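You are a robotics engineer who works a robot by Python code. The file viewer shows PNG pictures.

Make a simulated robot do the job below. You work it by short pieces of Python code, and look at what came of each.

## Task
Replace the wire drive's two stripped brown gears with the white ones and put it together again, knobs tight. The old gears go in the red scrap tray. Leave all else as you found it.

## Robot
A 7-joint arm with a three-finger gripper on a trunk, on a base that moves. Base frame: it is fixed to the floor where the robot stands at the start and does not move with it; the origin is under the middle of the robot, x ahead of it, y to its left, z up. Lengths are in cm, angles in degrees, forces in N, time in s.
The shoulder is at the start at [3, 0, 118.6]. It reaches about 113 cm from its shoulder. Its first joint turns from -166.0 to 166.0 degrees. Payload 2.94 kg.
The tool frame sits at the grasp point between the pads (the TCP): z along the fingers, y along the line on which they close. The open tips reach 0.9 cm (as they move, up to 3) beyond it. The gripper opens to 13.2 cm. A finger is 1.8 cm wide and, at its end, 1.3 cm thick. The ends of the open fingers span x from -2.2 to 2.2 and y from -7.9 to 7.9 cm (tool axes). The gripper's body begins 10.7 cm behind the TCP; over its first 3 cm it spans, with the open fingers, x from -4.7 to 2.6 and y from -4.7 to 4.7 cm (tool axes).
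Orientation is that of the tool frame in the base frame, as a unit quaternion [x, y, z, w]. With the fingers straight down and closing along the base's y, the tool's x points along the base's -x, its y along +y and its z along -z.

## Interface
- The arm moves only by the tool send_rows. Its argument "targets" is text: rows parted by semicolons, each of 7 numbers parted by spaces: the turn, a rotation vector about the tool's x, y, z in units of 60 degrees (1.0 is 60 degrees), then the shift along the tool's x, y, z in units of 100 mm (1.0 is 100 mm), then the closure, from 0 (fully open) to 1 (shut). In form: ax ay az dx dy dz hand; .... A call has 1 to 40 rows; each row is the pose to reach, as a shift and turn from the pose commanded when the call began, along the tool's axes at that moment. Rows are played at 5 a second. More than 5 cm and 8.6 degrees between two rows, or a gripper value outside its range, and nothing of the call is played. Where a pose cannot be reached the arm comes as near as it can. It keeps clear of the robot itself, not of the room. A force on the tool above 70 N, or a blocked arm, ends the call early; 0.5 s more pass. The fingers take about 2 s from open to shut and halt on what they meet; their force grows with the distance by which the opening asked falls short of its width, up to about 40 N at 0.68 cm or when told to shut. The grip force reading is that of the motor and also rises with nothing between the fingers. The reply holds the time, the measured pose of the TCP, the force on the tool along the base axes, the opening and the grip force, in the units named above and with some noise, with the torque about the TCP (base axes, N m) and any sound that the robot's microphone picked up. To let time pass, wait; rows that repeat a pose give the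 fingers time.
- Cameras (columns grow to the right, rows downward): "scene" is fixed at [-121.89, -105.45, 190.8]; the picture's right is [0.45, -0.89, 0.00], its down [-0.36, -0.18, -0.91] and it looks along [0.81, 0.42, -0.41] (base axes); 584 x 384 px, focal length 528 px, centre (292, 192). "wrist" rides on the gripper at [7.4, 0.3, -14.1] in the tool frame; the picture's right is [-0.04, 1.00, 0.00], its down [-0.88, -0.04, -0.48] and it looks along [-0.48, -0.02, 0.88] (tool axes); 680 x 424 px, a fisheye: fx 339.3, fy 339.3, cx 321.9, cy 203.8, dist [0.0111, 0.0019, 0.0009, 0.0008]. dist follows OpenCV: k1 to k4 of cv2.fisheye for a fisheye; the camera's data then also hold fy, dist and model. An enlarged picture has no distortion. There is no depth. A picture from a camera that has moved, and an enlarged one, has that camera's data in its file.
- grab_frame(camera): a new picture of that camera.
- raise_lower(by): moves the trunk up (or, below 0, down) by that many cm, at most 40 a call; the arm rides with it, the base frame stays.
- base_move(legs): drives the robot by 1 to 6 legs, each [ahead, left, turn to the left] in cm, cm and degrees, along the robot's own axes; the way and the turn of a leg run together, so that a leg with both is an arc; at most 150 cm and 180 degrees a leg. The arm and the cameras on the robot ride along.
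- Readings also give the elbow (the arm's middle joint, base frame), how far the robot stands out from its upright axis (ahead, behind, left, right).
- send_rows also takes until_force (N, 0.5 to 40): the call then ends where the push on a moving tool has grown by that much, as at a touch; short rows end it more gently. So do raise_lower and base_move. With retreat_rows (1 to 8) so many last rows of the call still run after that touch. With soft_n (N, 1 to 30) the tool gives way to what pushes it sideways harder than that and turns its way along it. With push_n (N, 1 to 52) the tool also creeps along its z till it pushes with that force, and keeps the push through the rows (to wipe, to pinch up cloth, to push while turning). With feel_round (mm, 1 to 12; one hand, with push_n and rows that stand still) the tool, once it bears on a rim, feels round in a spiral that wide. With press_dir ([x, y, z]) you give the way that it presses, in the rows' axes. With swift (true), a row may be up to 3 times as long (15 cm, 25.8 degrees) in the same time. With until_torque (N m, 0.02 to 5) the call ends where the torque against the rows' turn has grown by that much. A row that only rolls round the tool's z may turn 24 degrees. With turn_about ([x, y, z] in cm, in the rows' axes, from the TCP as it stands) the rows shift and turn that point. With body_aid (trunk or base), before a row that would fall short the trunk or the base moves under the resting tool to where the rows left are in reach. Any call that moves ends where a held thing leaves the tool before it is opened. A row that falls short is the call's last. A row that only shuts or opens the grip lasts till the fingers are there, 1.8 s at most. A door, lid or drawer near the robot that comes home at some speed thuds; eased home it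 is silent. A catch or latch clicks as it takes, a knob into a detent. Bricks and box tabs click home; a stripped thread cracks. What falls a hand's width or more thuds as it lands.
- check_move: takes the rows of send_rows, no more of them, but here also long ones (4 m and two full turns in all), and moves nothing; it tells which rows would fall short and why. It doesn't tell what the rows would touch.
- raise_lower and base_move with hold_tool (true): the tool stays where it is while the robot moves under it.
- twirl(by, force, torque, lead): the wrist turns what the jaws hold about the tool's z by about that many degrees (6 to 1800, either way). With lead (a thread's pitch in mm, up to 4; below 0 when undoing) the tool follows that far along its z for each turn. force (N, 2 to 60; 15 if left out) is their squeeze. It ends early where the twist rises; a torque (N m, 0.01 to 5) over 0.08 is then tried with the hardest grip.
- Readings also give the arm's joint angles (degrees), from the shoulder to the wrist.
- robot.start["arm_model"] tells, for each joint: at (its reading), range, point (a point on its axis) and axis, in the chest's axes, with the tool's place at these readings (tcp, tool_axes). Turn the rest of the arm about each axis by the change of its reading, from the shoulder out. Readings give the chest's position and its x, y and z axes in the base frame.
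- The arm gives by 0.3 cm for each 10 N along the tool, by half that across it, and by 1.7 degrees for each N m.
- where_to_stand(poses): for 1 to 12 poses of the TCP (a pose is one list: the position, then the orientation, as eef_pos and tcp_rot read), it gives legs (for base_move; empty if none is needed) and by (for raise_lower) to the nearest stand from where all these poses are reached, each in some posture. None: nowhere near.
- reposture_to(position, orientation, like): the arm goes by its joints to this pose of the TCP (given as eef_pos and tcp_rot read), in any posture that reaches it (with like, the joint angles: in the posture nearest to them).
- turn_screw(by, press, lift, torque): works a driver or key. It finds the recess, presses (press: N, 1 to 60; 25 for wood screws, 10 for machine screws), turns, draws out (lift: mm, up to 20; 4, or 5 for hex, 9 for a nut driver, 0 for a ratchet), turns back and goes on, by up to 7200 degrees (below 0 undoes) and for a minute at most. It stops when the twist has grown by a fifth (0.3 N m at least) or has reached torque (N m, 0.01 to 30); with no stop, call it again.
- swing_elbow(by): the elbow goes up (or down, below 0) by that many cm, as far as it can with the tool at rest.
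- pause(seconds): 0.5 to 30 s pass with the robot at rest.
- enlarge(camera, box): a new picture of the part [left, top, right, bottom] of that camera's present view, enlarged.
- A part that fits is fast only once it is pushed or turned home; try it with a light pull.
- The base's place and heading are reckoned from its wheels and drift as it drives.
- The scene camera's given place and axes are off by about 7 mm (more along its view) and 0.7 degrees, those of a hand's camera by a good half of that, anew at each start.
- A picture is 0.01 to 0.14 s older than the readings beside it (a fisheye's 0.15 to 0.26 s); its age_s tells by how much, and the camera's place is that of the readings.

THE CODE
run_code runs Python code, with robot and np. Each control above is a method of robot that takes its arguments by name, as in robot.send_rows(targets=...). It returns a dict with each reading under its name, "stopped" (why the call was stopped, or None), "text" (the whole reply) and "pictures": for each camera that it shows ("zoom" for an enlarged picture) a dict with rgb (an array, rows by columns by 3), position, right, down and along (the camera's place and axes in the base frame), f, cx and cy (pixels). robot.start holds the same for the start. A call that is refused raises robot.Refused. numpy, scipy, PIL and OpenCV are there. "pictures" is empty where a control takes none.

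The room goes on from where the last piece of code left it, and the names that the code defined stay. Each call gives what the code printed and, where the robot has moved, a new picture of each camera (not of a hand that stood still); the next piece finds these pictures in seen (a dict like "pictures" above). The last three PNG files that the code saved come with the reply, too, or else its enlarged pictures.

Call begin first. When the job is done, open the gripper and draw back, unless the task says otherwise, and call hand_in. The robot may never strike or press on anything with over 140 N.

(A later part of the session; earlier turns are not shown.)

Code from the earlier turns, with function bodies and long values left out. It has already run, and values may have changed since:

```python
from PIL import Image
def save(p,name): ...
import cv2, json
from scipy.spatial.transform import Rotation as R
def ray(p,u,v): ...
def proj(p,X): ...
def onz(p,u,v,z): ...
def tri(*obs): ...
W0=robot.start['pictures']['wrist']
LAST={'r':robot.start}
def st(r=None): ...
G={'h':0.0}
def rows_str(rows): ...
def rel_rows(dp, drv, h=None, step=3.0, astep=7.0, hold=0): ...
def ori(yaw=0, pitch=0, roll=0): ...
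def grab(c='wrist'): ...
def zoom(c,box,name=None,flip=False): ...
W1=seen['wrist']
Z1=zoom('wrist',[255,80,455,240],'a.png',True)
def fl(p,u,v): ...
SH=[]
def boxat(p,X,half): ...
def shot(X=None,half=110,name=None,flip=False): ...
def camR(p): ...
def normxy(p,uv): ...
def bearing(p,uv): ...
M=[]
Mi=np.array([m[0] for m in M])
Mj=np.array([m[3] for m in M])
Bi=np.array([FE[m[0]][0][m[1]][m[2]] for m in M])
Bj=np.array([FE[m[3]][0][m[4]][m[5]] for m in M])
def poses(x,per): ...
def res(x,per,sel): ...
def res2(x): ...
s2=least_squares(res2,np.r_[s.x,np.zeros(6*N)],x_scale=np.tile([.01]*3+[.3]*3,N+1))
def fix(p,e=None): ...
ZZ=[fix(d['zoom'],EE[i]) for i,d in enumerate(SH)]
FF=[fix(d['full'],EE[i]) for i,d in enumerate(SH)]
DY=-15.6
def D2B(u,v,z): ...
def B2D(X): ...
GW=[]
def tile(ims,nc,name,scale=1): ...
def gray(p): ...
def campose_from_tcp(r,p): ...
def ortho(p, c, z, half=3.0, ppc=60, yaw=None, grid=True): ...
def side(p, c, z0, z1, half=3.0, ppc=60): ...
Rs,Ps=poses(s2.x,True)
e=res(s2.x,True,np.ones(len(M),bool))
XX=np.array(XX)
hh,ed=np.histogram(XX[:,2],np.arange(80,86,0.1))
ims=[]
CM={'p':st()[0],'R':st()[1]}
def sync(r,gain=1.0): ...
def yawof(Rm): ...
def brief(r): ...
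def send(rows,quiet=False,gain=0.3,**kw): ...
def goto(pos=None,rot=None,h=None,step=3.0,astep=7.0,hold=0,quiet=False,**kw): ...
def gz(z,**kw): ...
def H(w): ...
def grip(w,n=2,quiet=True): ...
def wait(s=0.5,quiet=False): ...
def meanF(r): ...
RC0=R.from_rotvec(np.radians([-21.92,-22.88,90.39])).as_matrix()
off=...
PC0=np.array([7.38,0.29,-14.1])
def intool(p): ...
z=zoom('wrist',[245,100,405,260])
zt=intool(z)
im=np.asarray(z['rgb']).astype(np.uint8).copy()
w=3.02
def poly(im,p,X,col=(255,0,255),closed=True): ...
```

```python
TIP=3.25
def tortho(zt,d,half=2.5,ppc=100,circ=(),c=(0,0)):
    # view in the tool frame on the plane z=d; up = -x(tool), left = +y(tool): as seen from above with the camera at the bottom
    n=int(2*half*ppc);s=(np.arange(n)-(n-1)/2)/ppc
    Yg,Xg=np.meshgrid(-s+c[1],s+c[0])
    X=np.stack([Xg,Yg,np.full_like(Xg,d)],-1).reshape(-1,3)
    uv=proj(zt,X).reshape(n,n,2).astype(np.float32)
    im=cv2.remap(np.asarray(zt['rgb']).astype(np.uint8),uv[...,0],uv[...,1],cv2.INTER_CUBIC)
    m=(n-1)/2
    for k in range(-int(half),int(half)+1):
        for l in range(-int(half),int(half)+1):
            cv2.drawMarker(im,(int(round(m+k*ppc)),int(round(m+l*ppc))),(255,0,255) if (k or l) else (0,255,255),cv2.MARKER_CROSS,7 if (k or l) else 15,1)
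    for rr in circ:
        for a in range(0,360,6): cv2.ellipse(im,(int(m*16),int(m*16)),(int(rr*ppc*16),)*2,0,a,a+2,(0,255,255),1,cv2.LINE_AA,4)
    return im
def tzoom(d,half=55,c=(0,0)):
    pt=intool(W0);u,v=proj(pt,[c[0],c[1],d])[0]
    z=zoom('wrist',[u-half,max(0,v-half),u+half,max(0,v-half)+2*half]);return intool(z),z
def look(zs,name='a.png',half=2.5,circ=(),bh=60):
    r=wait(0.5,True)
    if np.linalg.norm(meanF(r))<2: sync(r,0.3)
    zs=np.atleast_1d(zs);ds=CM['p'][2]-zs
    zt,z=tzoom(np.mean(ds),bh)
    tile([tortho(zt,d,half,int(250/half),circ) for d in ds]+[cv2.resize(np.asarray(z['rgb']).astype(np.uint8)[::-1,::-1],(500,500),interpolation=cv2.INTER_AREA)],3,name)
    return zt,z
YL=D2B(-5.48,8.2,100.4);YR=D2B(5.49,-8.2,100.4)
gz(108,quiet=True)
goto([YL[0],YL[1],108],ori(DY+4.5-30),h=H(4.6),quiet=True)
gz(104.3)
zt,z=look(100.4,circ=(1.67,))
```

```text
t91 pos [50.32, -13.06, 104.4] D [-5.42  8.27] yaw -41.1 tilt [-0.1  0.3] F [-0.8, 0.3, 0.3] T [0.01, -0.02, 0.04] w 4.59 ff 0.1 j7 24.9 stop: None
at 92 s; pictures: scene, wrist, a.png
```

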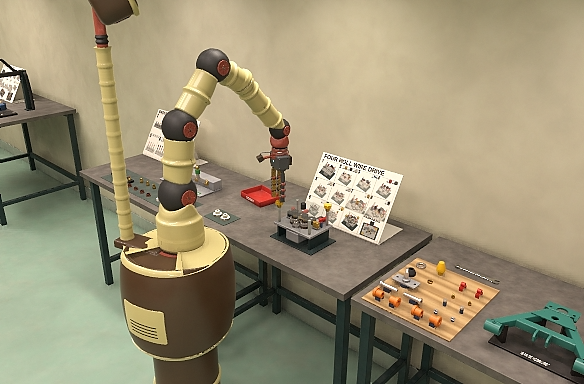

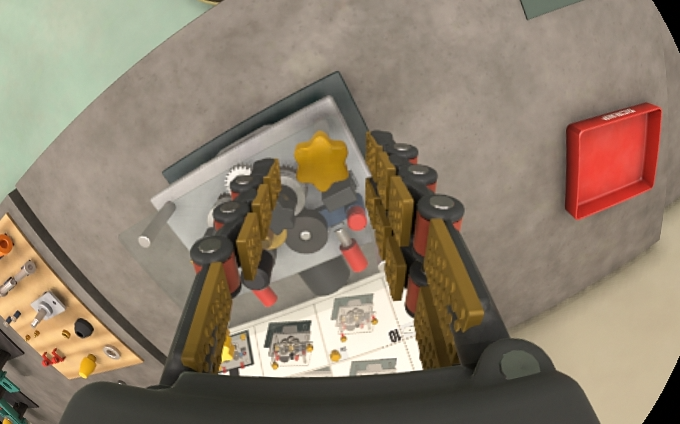

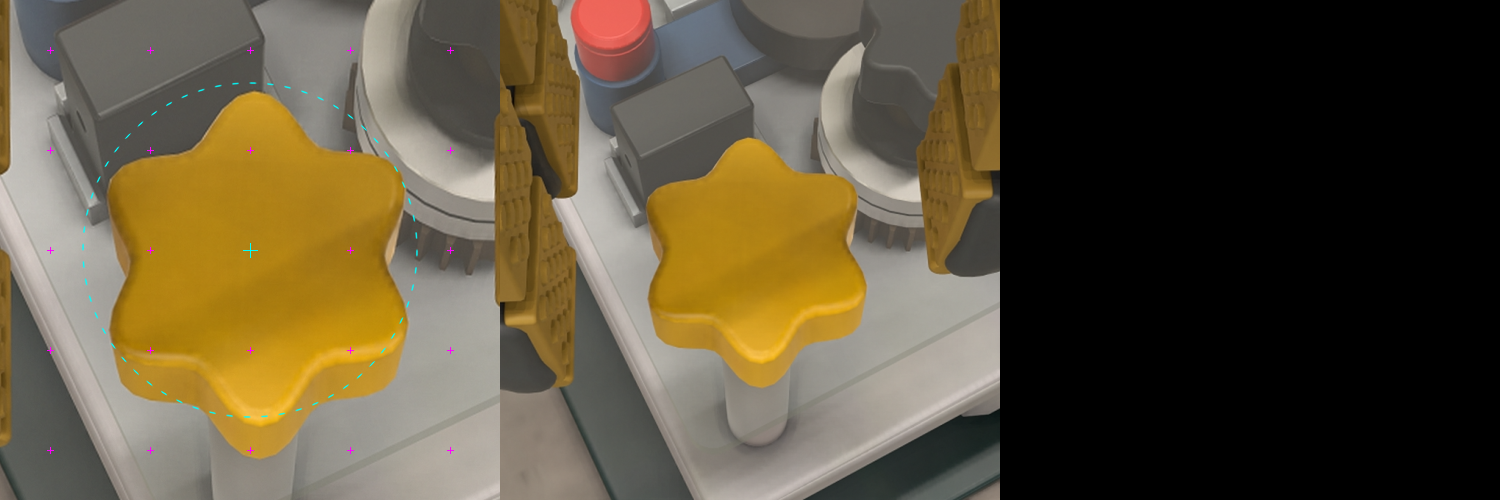

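```python
def nudge(dx=0,dy=0,dz=0,rz=0,quiet=True,hold=0,step=1.0,**kw):
    return send(rel_rows([dx,dy,dz],[0,0,rz],None,step,20,hold),quiet=quiet,**kw)
nudge(0.06,-0.06)
gz(102.05,step=0.5,until_force=4)
zt,z=look(100.4,circ=(1.67,))
```

```text
t94 pos [50.24, -12.96, 102.14] D [-5.53  8.34] yaw -41.1 tilt [0.  0.4] F [0.0, 0.2, -0.7] T [-0.01, 0.0, -0.01] w 4.59 ff 0.0 j7 24.9 stop: None
at 94 s; pictures: scene, wrist, a.png
```

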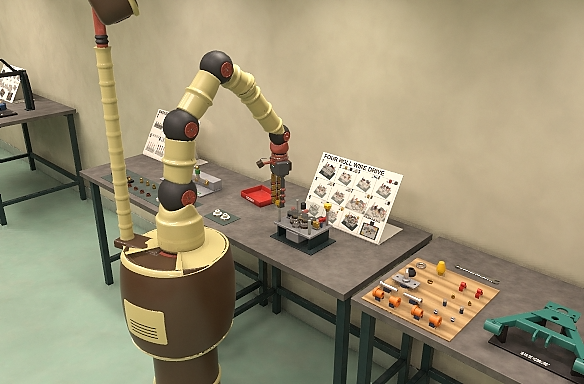

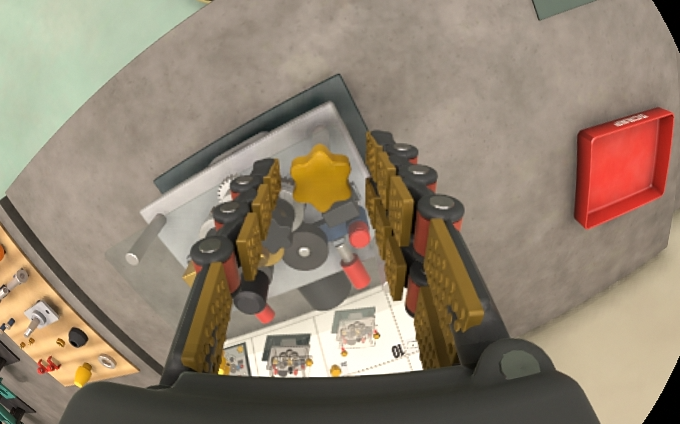

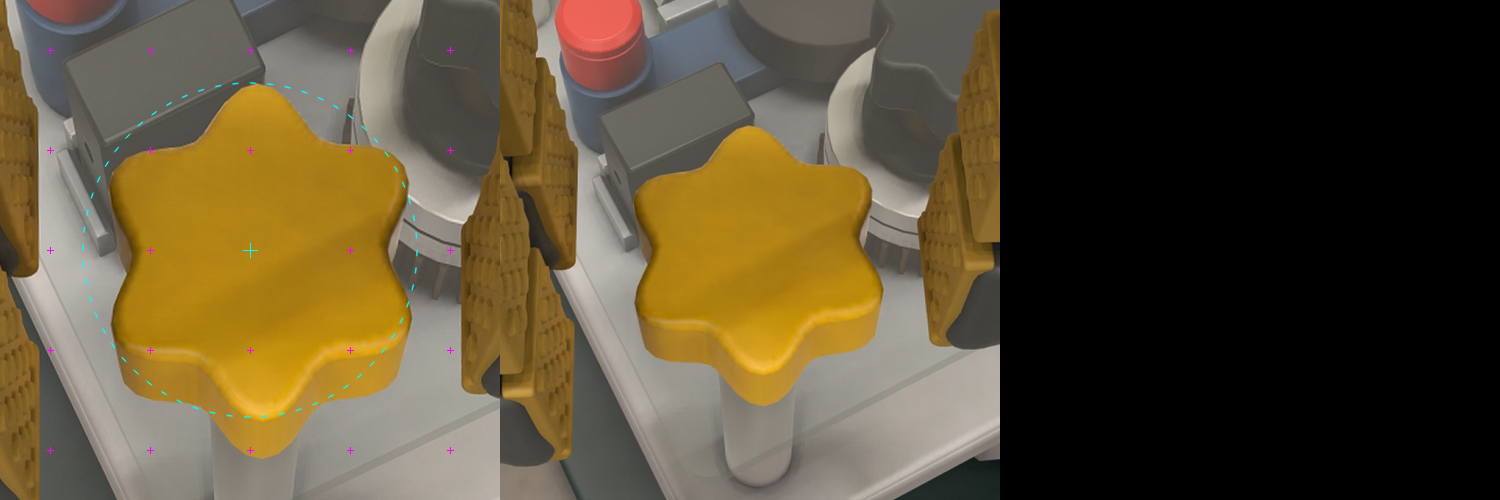

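```python
def starfit(zt,d,ro,ri,c0=(0,0),a0=0,rng=0.3,free_a=True):
    # edge fit of a six-lobed outline on plane d (tool frame); returns x,y,angle
    g=cv2.GaussianBlur(np.asarray(zt['rgb']).astype(np.float32),(0,0),1.2)
    gm=np.sqrt((cv2.Sobel(g,-1,1,0)**2+cv2.Sobel(g,-1,0,1)**2).sum(2));gm=np.sqrt(gm)
    t=np.radians(np.arange(0,360,3))
    def sc(x):
        rr=ri+(ro-ri)*(0.5+0.5*np.cos(6*(t-np.radians(x[2]))))
        uv=proj(zt,np.c_[x[0]+rr*np.cos(t),x[1]+rr*np.sin(t),np.full_like(t,d)]).astype(np.float32)
        return -cv2.remap(gm,uv[None,:,0],uv[None,:,1],cv2.INTER_LINEAR).mean()
    best=min(((sc([x,y,a]),x,y,a) for x in c0[0]+np.arange(-rng,rng+.01,.05) for y in c0[1]+np.arange(-rng,rng+.01,.05) for a in (a0+np.arange(-30,30,4) if free_a else [a0])))
    from scipy.optimize import minimize
    x0=np.array(best[1:]);o=minimize(sc,x0,method='Nelder-Mead',options=dict(initial_simplex=[x0,x0+[.03,0,0],x0+[0,.03,0],x0+[0,0,2]],xatol=.002))
    return o.x.round(3)
ref=gray(dict(rgb=tortho(zt,1.65,2.5,100)))
def track():
    wait(0.5,True);zt,z=tzoom(1.65,60);g=gray(dict(rgb=tortho(zt,1.65,2.5,100)))
    return starfit(zt,1.65,1.66,1.28,free_a=False)
print(starfit(zt,1.65,1.66,1.28))
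for dx,dy in [(0,0),(0,0),(0,-.05),(0,-.05),(0,-.05),(0,-.05),(0,.05),(0,.05),(0,.05),(.1,0),(-.1,0),(0,-.05)]:
    r=nudge(dx,dy);print(dx,dy,track(),B2D(CM['p']).round(2),B2D(r['eef_pos']).round(2))
```

```text
[ 0.044 -0.101 -1.088]
0 0 [ 0.058 -0.075 -1.011] [ -5.53   8.28 102.1 ] [ -5.52   8.29 102.11]
0 0 [ 0.059 -0.078 -1.008] [ -5.53   8.28 102.11] [ -5.53   8.3  102.12]
0 -0.05 [ 0.062 -0.078 -1.008] [ -5.54   8.26 102.11] [ -5.53   8.3  102.12]
0 -0.05 [ 0.041  0.046 -1.019] [ -5.58   8.21 102.06] [ -5.6    8.21 101.95]
0 -0.05 [ 0.041  0.037 -1.038] [ -5.6    8.18 102.03] [ -5.6    8.21 101.95]
0 -0.05 [ 0.087  0.164 -1.068] [ -5.62   8.11 102.02] [ -5.61   8.05 102.  ]
0 0.05 [ 0.086  0.154 -1.1  ] [ -5.6    8.12 102.01] [ -5.61   8.06 101.99]
0 0.05 [ 0.104  0.041 -1.08 ] [ -5.56   8.15 102.01] [ -5.5   8.1 102. ]
0 0.05 [ 0.065 -0.068 -0.984] [ -5.54   8.18 102.  ] [ -5.55   8.16 101.99]
0.1 0 [-0.044  0.023 -0.938] [ -5.65   8.22 102.03] [ -5.7    8.2  102.08]
-0.1 0 [ 0.038  0.047 -1.047] [ -5.59   8.17 102.06] [ -5.67   8.16 102.13]
0 -0.05 [ 0.119  0.074 -1.134] [ -5.64   8.14 102.09] [ -5.69   8.18 102.18]
at 105 s; pictures: scene, wrist, 187_zoom.png, 190_zoom.png, 193_zoom.png
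```

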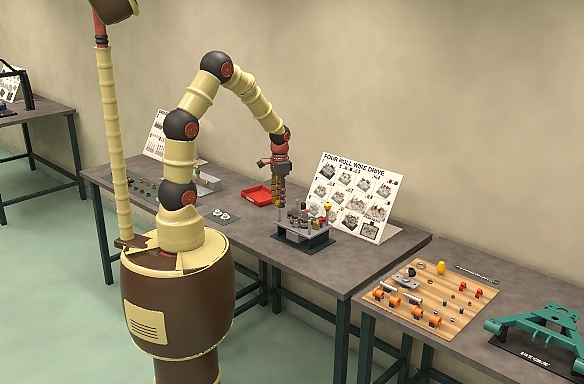

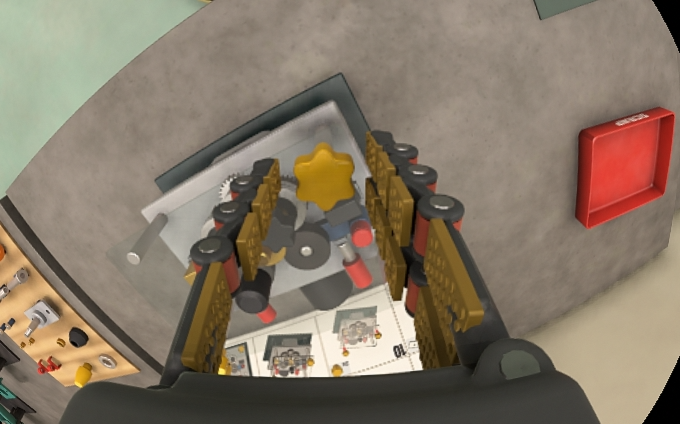

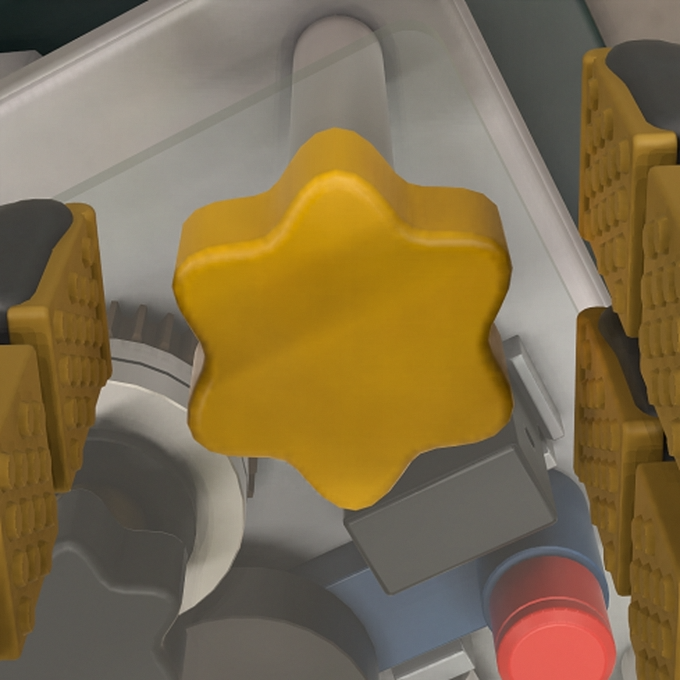

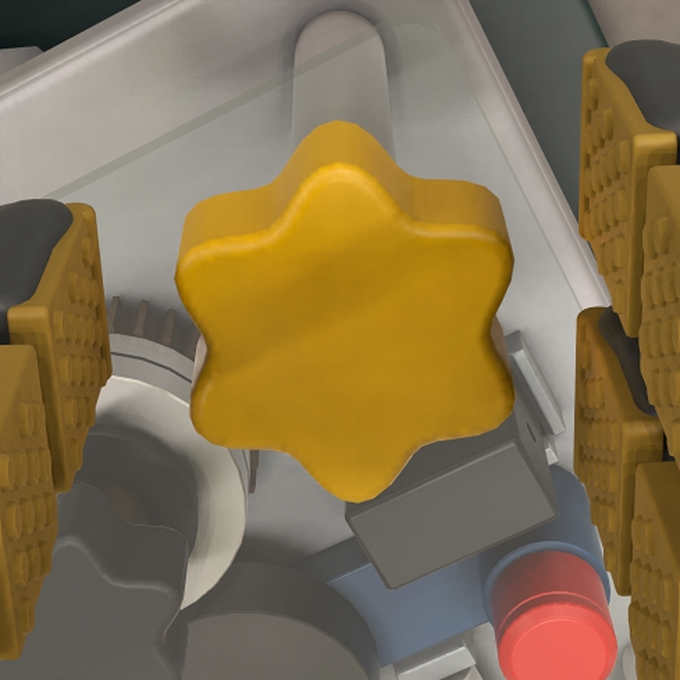

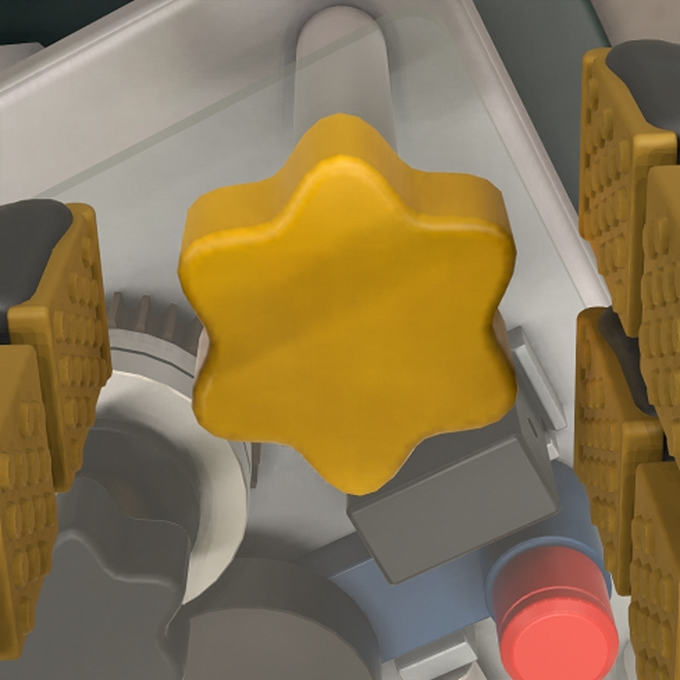

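```python
r=nudge(0.08,0.07);print(track())
r=grip(3.5);r=grip(2.75,quiet=False)
r=wait()
P_YL=(CM['p'].copy(),CM['R'])
r=robot.twirl(by=-180,force=25,lead=-1.0);sync(r);brief(r)
G['h']=H(r['grip_width'])
zt,z=look(100.45,circ=(1.67,))
```

```text
[ 0.025  0.041 -1.066]
t108 pos [50.13, -13.07, 101.98] D [-5.6   8.21] yaw -41.1 tilt [-0.2  0.3] F [0.4, -0.8, -0.6] T [-0.03, -0.02, 0.01] w 3.18 ff 18.3 j7 25.1 stop: None
   > mean force: [-0.38, -0.74, 0.17]
t109 pos [50.12, -13.07, 101.98] D [-5.61  8.2 ] yaw -41.1 tilt [-0.2  0.3] F [1.8, -1.8, 0.3] T [-0.02, -0.02, 0.04] w 3.18 ff 18.6 j7 25.1 stop: None
   > mean force: [0.53, -1.3, -0.6]
t130 pos [50.11, -13.1, 102.05] D [-5.61  8.17] yaw -41.1 tilt [0.3 0. ] F [-0.2, 0.1, -0.6] T [0.01, 0.06, -0.04] w 4.73 ff 0.0 j7 25.0 stop: None
   > mean force: [0.06, -0.32, 0.34]
   > fingers rolled: -180.0
   > strokes: 3
at 131 s; pictures: scene, wrist, a.png
```

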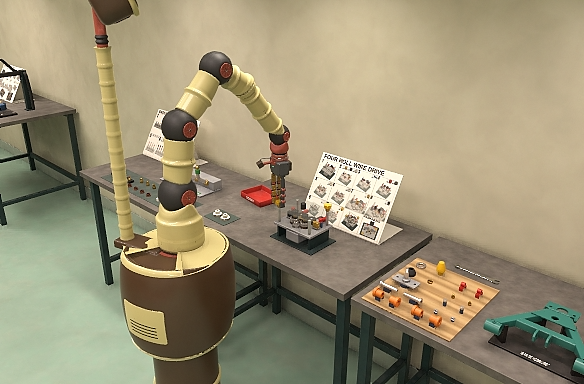

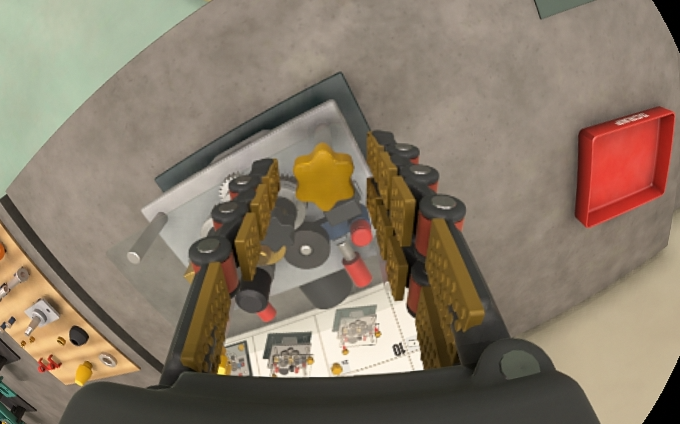

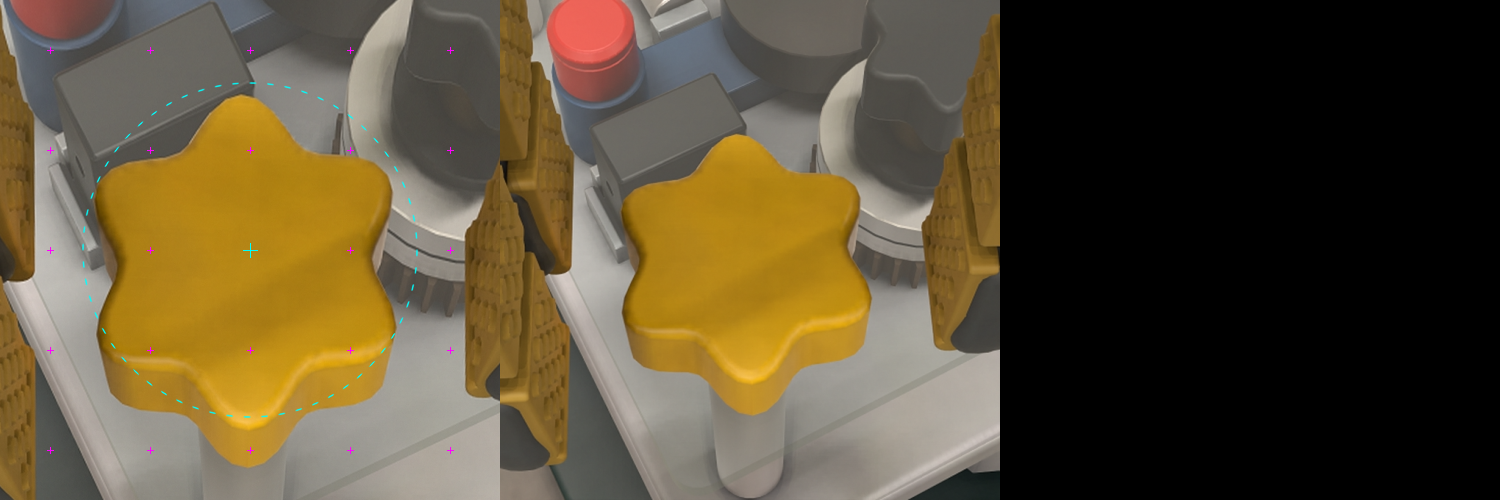

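```python
print(starfit(zt,1.6,1.66,1.28))
r=grip(2.75,quiet=False)
for k in range(3):
    r=nudge(rz=-10,quiet=False,hold=1)
zt,z=look(100.45,circ=(1.67,))
print(starfit(zt,1.6,1.66,1.28))
```

```text
[ 0.125  0.051 -1.314]
t133 pos [50.1, -13.06, 101.99] D [-5.63  8.21] yaw -41.1 tilt [0.1 0.1] F [-0.4, 1.2, -0.1] T [-0.01, 0.0, 0.01] w 3.21 ff 18.2 j7 25.1 stop: None
   > mean force: [-0.04, 0.55, -0.04]
t134 pos [50.11, -13.06, 101.99] D [-5.62  8.21] yaw -31.0 tilt [0.  0.1] F [-0.8, 1.8, -0.9] T [0.01, -0.04, -0.03] w 3.21 ff 18.3 j7 15.0 stop: None
t134 pos [50.12, -13.06, 101.99] D [-5.62  8.21] yaw -21.0 tilt [0.1 0.1] F [0.9, 2.2, -0.7] T [0.05, -0.02, 0.0] w 3.21 ff 18.0 j7 4.7 stop: None
t135 pos [50.13, -13.06, 102.0] D [-5.61  8.22] yaw -11.0 tilt [0.1 0.1] F [-0.5, 1.3, -0.8] T [-0.02, -0.02, -0.05] w 3.21 ff 18.3 j7 -5.2 stop: None
[ 0.043  0.026 -1.339]
at 135 s; pictures: scene, wrist, a.png
```

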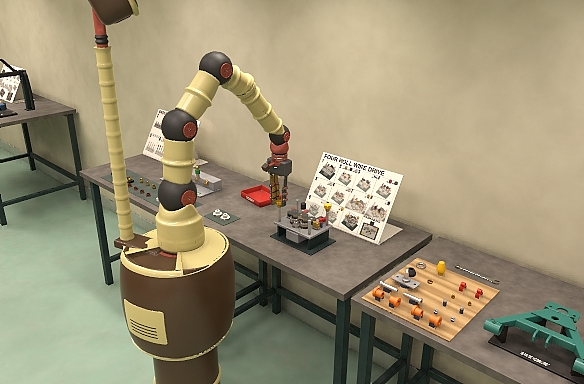

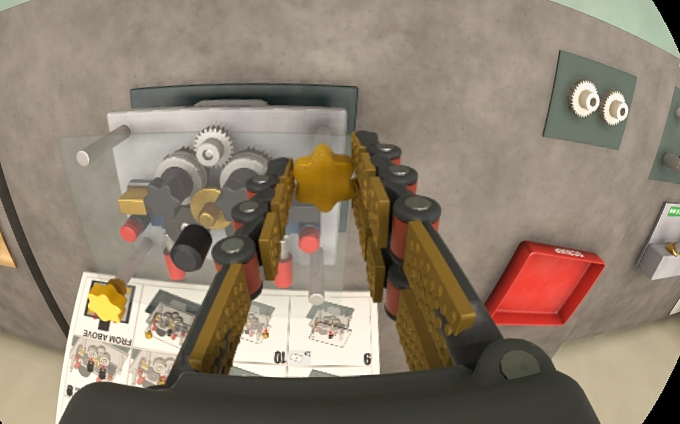

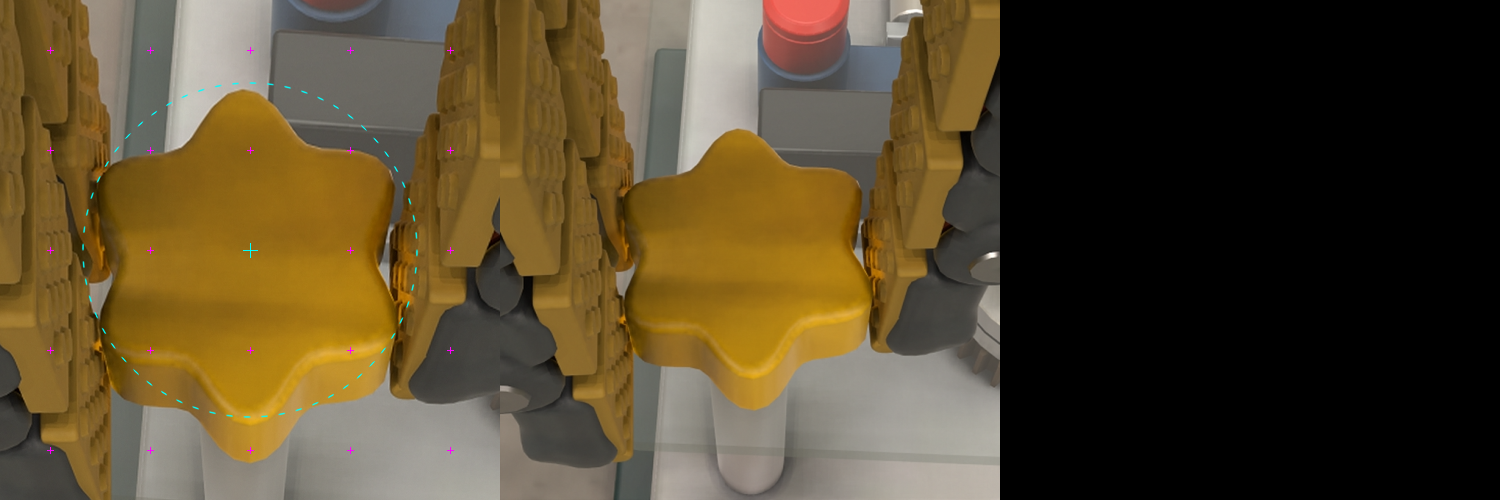

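```python
def twirl(**kw):
    r=robot.twirl(**kw);sync(r);brief(r)
    G['h']=H(r['grip_width']) if r['finger_force']<3 else H(r['grip_width']-0.45)
    return r
r=twirl(by=-1080,force=18,lead=-1.0)
zt,z=look(CM['p'][2]-1.6,circ=(1.67,))
print(starfit(zt,1.6,1.66,1.28))
```

```text
t198 pos [50.12, -13.04, 102.39] D [-5.62  8.23] yaw 129.7 tilt [-0.6  0. ] F [0.0, -0.2, 0.0] T [0.01, 0.01, 0.02] w 4.69 ff 0.0 j7 -145.0 stop: None
   > mean force: [-0.19, 0.18, -0.34]
   > fingers rolled: -860.0
   > strokes: 6
[-0.001  0.03  -1.795]
at 199 s; pictures: scene, wrist, a.png
```

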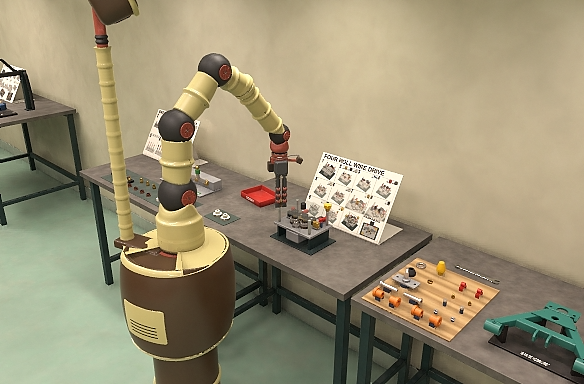

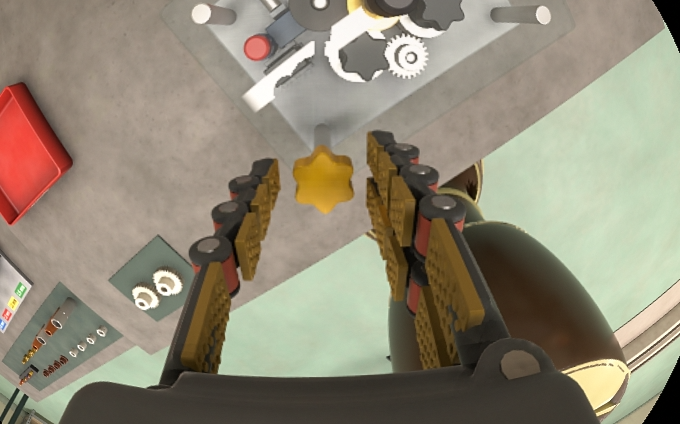

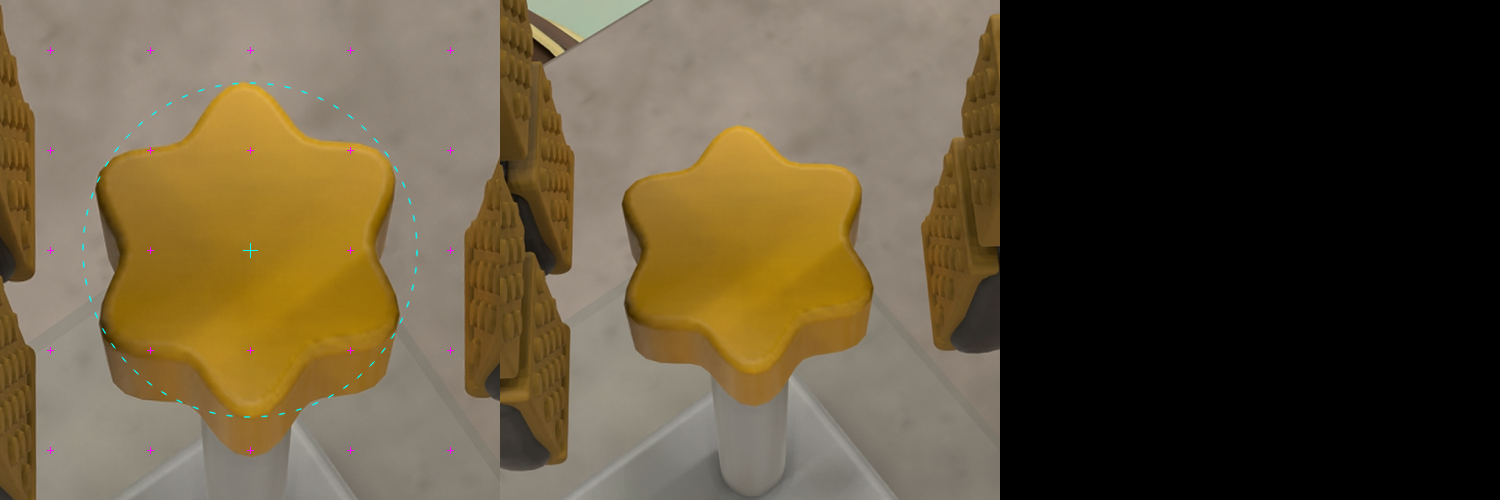

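```python
r=twirl(by=-720,force=18,lead=-1.0)
print(r['text'])
zt,z=look(CM['p'][2]-1.6,circ=(1.67,))
print(starfit(zt,1.6,1.66,1.28))
```

```text
t242 pos [50.09, -13.13, 102.88] D [-5.63  8.14] yaw 129.4 tilt [0. 0.] F [-0.4, 0.8, 0.6] T [0.02, 0.02, 0.0] w 3.13 ff 39.5 j7 -145.1 stop: it has come off its thread and is still held
   > fingers rolled: -540.0
   > strokes: 4
   > stopped: it has come off its thread and is still held
time_s: 242.1
eef_pos: [50.09, -13.13, 102.88]
tcp_rot: [0.904, -0.427, 0.0, 0.0]
force: [-0.4, 0.8, 0.6]
torque: [0.02, 0.02, 0.0]
grip_width: 3.13
finger_force: 39.5
joint angles: [15.7, 3.2, 32.4, 102.1, 0.1, 42.1, -145.1]
elbow: [20.17, -4.9, 157.81]
trunk travel left (down, up): [-26.0, 28.0]
robot x, y, heading: [-0.26, -0.2, -0.2]
stands out: [56.8, 27.0, 27.0, 27.0]
chest position: [0.49, 0.13, 119.76]
chest axes: [[1.0, 0.0, -0.0038], [0.0, 1.0, 0.0], [0.0038, 0.0, 1.0]]
fingers rolled: -540.0
strokes: 4
stopped: it has come off its thread and is still held
[-0.072  0.021 -1.329]
at 243 s; pictures: scene, wrist, a.png
```

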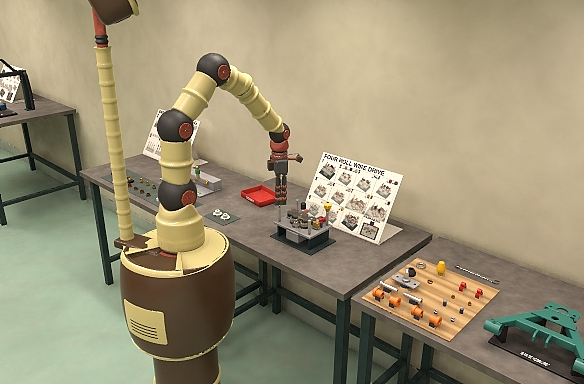

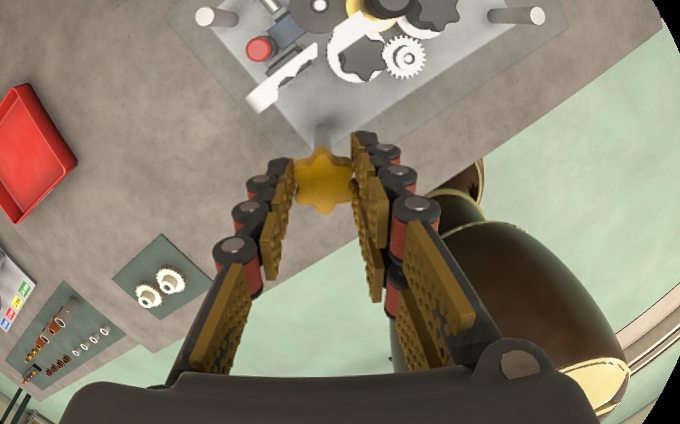

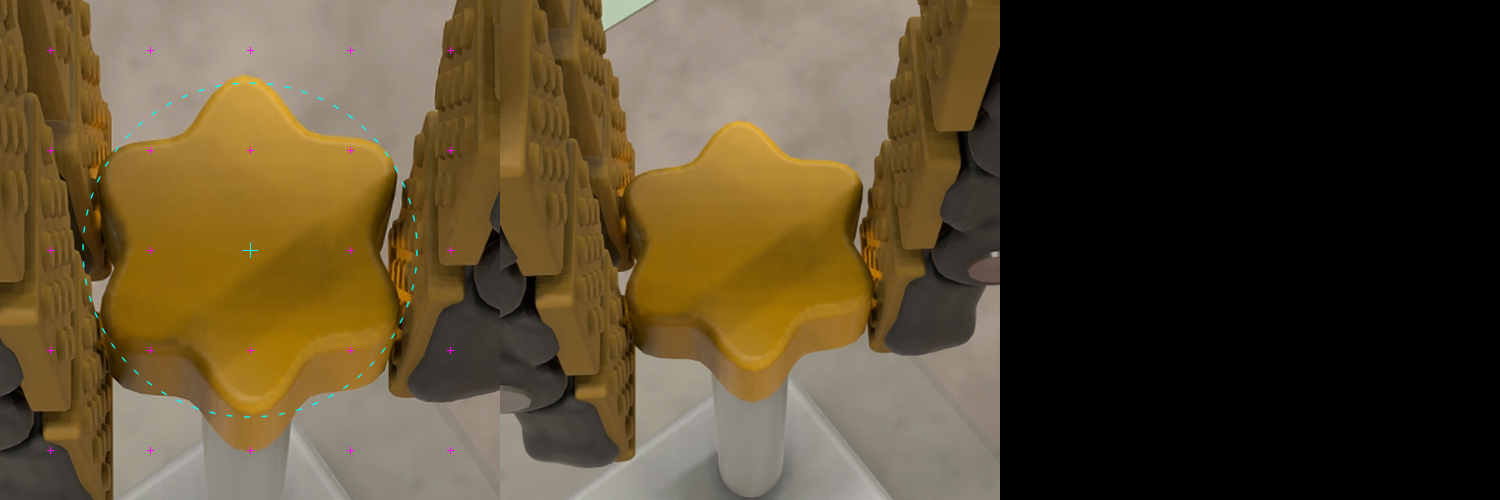

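```python
G['h']=H(2.6)
r=gz(105.5,step=0.3,until_force=5)
r=gz(108,quiet=True)
TZ=83.75
PK={'yL':(-13,18.5),'yR':(-13,27),'bL':(-6,18.5),'bR':(-6,27),'rL':(1,18.5),'rR':(1,27),'g':(8.5,22)}
X=D2B(*PK['yL'],108)
goto(X,ori(60),quiet=True);goto(X,ori(DY),quiet=True)
r=gz(89.2)
zt,z=look(CM['p'][2]-1.6,circ=(1.67,))
print(starfit(zt,1.6,1.66,1.28))
```

```text
t245 pos [50.06, -13.0, 105.65] D [-5.69  8.25] yaw 129.4 tilt [0. 0.] F [-1.3, 0.5, -0.8] T [0.02, -0.01, -0.01] w 3.13 ff 24.8 j7 -145.0 stop: None
t254 pos [45.72, -1.25, 89.0] D [-13.03  18.4 ] yaw -15.5 tilt [-0.  -0.1] F [-1.0, -0.1, -0.1] T [0.02, -0.03, 0.02] w 3.13 ff 25.0 j7 14.0 stop: None
[-0.066  0.009 -1.416]
at 254 s; pictures: scene, wrist, a.png
```

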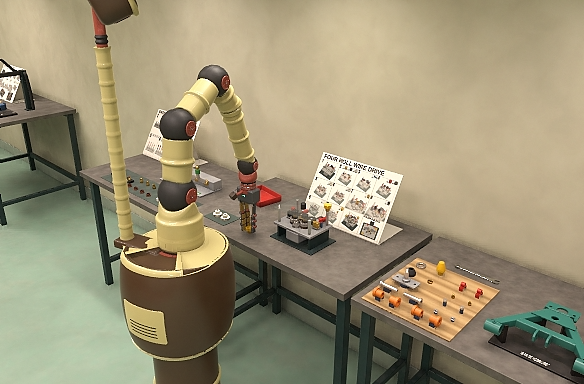

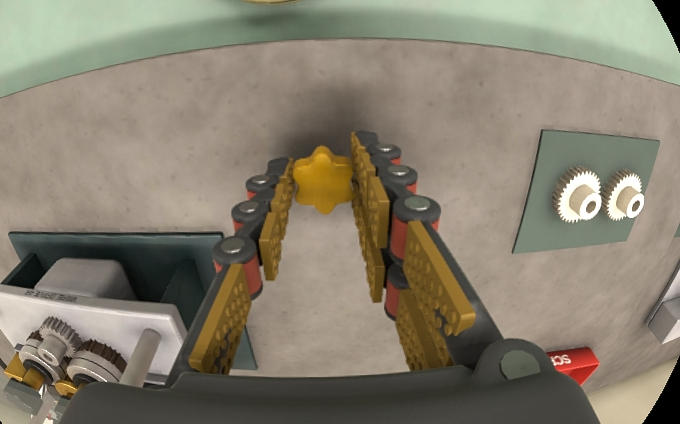

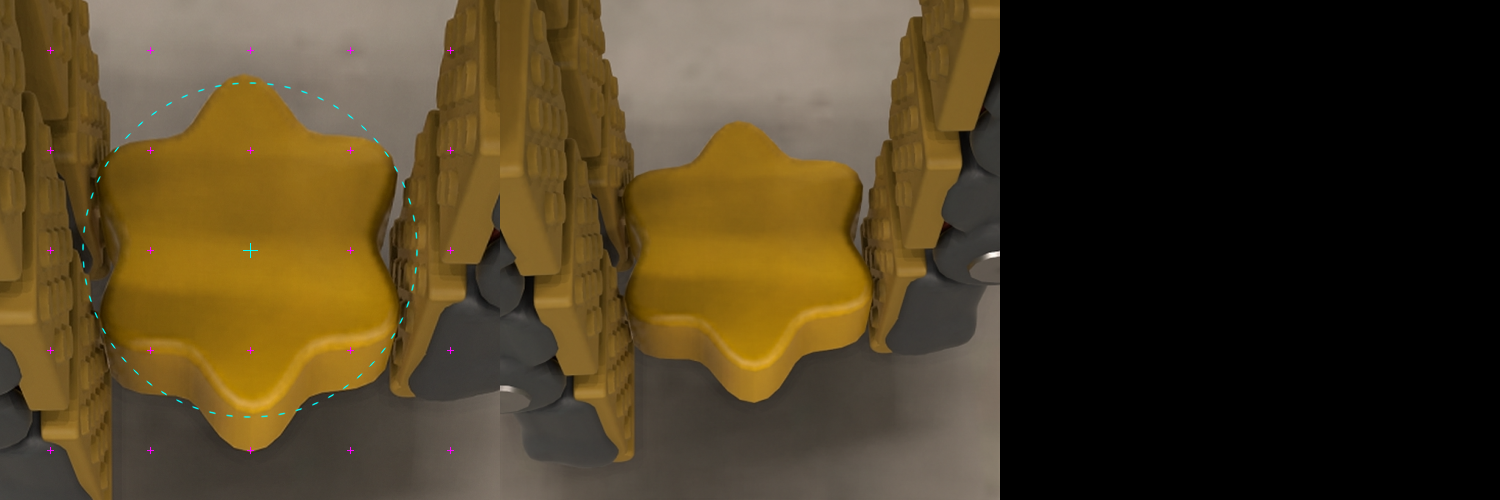

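```python
def setdown(zmin,wopen,f=2.5,up=None):
    r=gz(zmin,step=0.1,until_force=f)
    r=wait(0.5)
    rec=(CM['p'].copy(),CM['R'])
    if meanF(r)[2]<0.4:
        r=nudge(dz=0.07,hold=2,quiet=False)
    r=grip(wopen,quiet=False)
    return rec
REC={}
REC['yL']=setdown(87.4,4.6)
zt,z=look(CM['p'][2]-1.6,circ=(1.67,))
print(starfit(zt,1.6,1.66,1.28))
r=gz(94,quiet=True)
```

```text
t258 pos [45.83, -1.06, 88.03] D [-12.97  18.62] yaw -15.5 tilt [-0.  -0.1] F [-0.4, -0.4, 0.1] T [-0.02, 0.02, 0.02] w 3.13 ff 24.8 j7 14.0 stop: stopped in row 15: the force on the tool changed by as much as was asked; the commanded pose now lies on the row's line, as far along as the tool got
   > stopped in row 15: the force on the tool changed by as much as was asked; the commanded pose now lies on the row's line, as far along as the tool got
t258 pos [45.81, -1.22, 87.82] D [-12.95  18.46] yaw -15.5 tilt [-0.  -0.1] F [0.1, 0.2, -0.5] T [0.02, 0.01, -0.01] w 3.13 ff 24.8 j7 13.8 stop: None
   > mean force: [-0.16, 0.13, 0.29]
t259 pos [45.81, -1.21, 87.82] D [-12.95  18.47] yaw -15.5 tilt [-0.  -0.1] F [-0.9, -1.3, 1.4] T [-0.02, 0.01, 0.01] w 3.13 ff 24.9 j7 14.1 stop: None
   > mean force: [0.1, -1.09, 1.69]
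t260 pos [45.81, -1.19, 87.77] D [-12.96  18.49] yaw -15.5 tilt [ 0.2 -0. ] F [0.8, -0.1, 1.2] T [0.01, -0.02, -0.02] w 4.62 ff 0.0 j7 13.5 stop: None
   > mean force: [0.12, -0.29, 0.37]
[-0.099  0.014 -1.8  ]
at 261 s; pictures: scene, wrist, a.png
```

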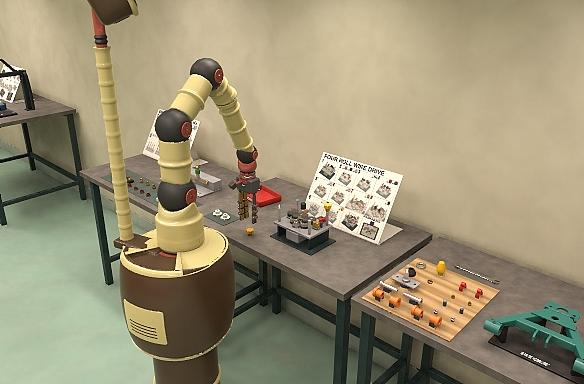

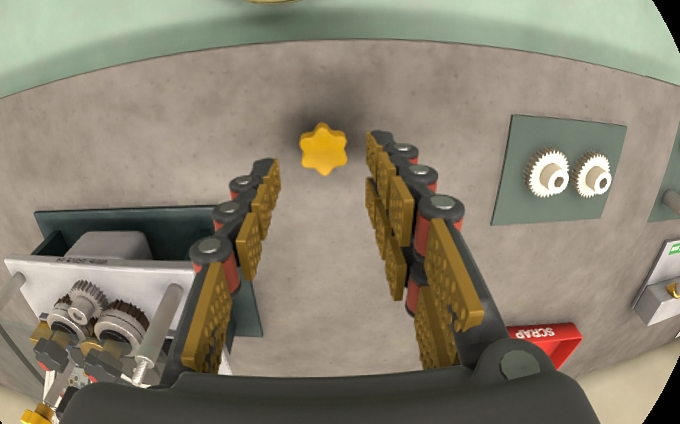

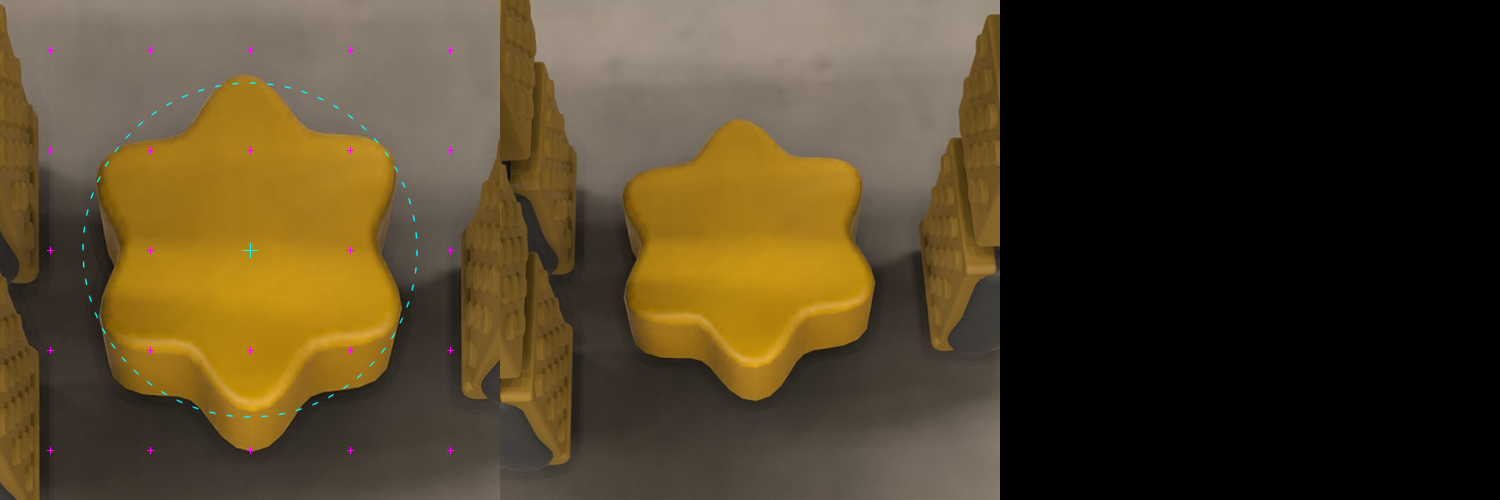

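```python
def meas_star(ztop,ro,ri,name=None):
    r=wait(0.5,True)
    if np.linalg.norm(meanF(r))<2: sync(r,0.2)
    d=CM['p'][2]-ztop
    zt,z=tzoom(d,60);s_=starfit(zt,d,ro,ri)
    if name: tile([tortho(zt,d,2.5,100,(ro,)),cv2.resize(np.asarray(z['rgb']).astype(np.uint8)[::-1,::-1],(500,500),interpolation=cv2.INTER_AREA)],2,name)
    return s_
def center_star(ztop,ro,ri,n=4,tol=0.065,name='a.png',rot=True):
    for k in range(n):
        s_=meas_star(ztop,ro,ri,name);print('  star',s_,B2D(CM['p']).round(2))
        if np.hypot(s_[0],s_[1])<tol and (abs(s_[2])<2 or not rot): break
        if k<n-1: nudge(s_[0]*0.8,s_[1]*0.8,rz=s_[2] if rot and abs(s_[2])>=2 else 0)
    return s_
gz(108,quiet=True)
goto([YR[0],YR[1],108],ori(DY+4.5-30),h=H(4.6),quiet=True)
gz(104.3,quiet=True)
center_star(100.4,1.66,1.28,n=2,tol=0.12)
gz(102.05,step=0.5,until_force=4)
center_star(100.4,1.66,1.28)
```

```text
star [ 0.158 -0.133 -1.085] [  5.48  -8.16 104.28]
  star [-0.021 -0.044 -1.06 ] [  5.3   -8.21 104.24]
t271 pos [56.24, -31.74, 102.07] D [ 5.3  -8.13] yaw -41.1 tilt [0.1 0.1] F [-0.4, -0.5, 0.3] T [0.0, -0.01, -0.01] w 4.62 ff 0.0 j7 9.9 stop: None
  star [-0.048 -0.014 -1.086] [  5.3   -8.18 102.06]
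at 271 s; pictures: scene, wrist, a.png
```

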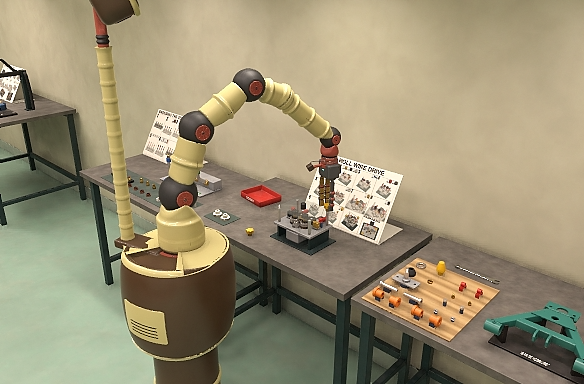

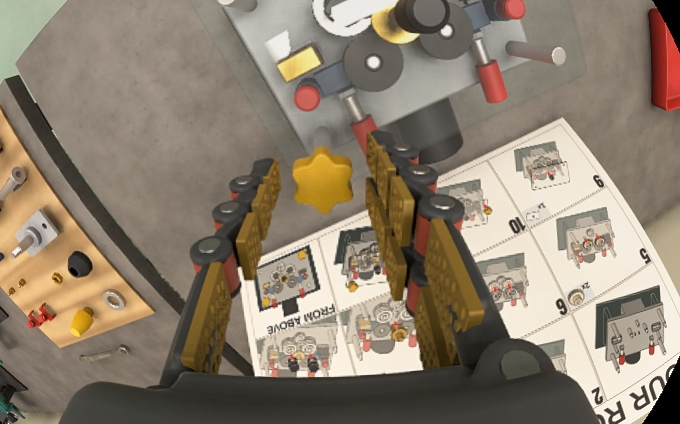

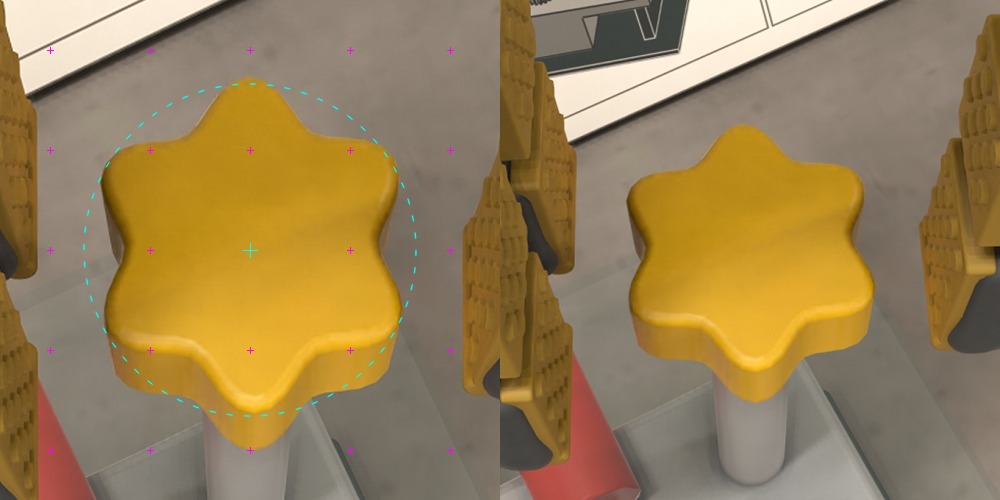

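```python
def meanT(n=4):
    return np.mean([robot.pause(seconds=0.5)['torque'] for i in range(n)],0).round(3)
grip(3.5);r=grip(2.4,quiet=False)
P_YR=(CM['p'].copy(),CM['R'])
for k in range(10):
    r=nudge(rz=-1.5 if k<6 else -5);print(round(yawof(st(r)[1]),1),r['torque'],meanT(2),r['force'])
print(meas_star(100.4,1.66,1.28,'a.png'))
```

```text
t274 pos [56.11, -31.84, 102.24] D [ 5.2  -8.26] yaw -41.3 tilt [-0.1 -0.1] F [0.0, -3.7, -0.5] T [-0.05, 0.0, 0.09] w 3.13 ff 38.4 j7 10.3 stop: None
   > mean force: [-0.6, -1.77, 0.44]
-40.0 [-0.02, -0.04, -0.08] [-0.005 -0.055 -0.085] [-1.1, -3.2, -1.4]
-38.6 [-0.03, -0.04, -0.05] [ 0.015 -0.045 -0.055] [-1.3, -3.8, 1.6]
-37.2 [-0.01, -0.04, -0.08] [-0.01  0.   -0.05] [-1.6, -3.5, 1.5]
-35.4 [-0.02, 0.01, -0.1] [-0.015 -0.02  -0.06 ] [-1.0, -3.3, 2.2]
-34.1 [0.0, -0.01, -0.08] [-0.005 -0.015 -0.03 ] [-1.3, -3.7, 2.6]
-32.6 [-0.02, -0.04, -0.06] [-0.025 -0.035 -0.035] [-1.4, -4.0, 2.3]
-27.5 [0.01, 0.0, -0.09] [-0.005 -0.035 -0.02 ] [-0.9, -2.4, 1.7]
-22.4 [-0.01, -0.01, -0.03] [-0.03  -0.045 -0.05 ] [-1.2, -2.9, 2.3]
-17.5 [0.01, -0.04, -0.04] [-0.005  0.    -0.025] [-1.5, -2.7, 2.0]
-12.4 [0.01, -0.04, -0.01] [ 0.01  -0.025 -0.025] [-1.4, -3.5, 2.8]
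[ 0.016  0.024 -0.745]
at 289 s; pictures: scene, wrist, a.png
```

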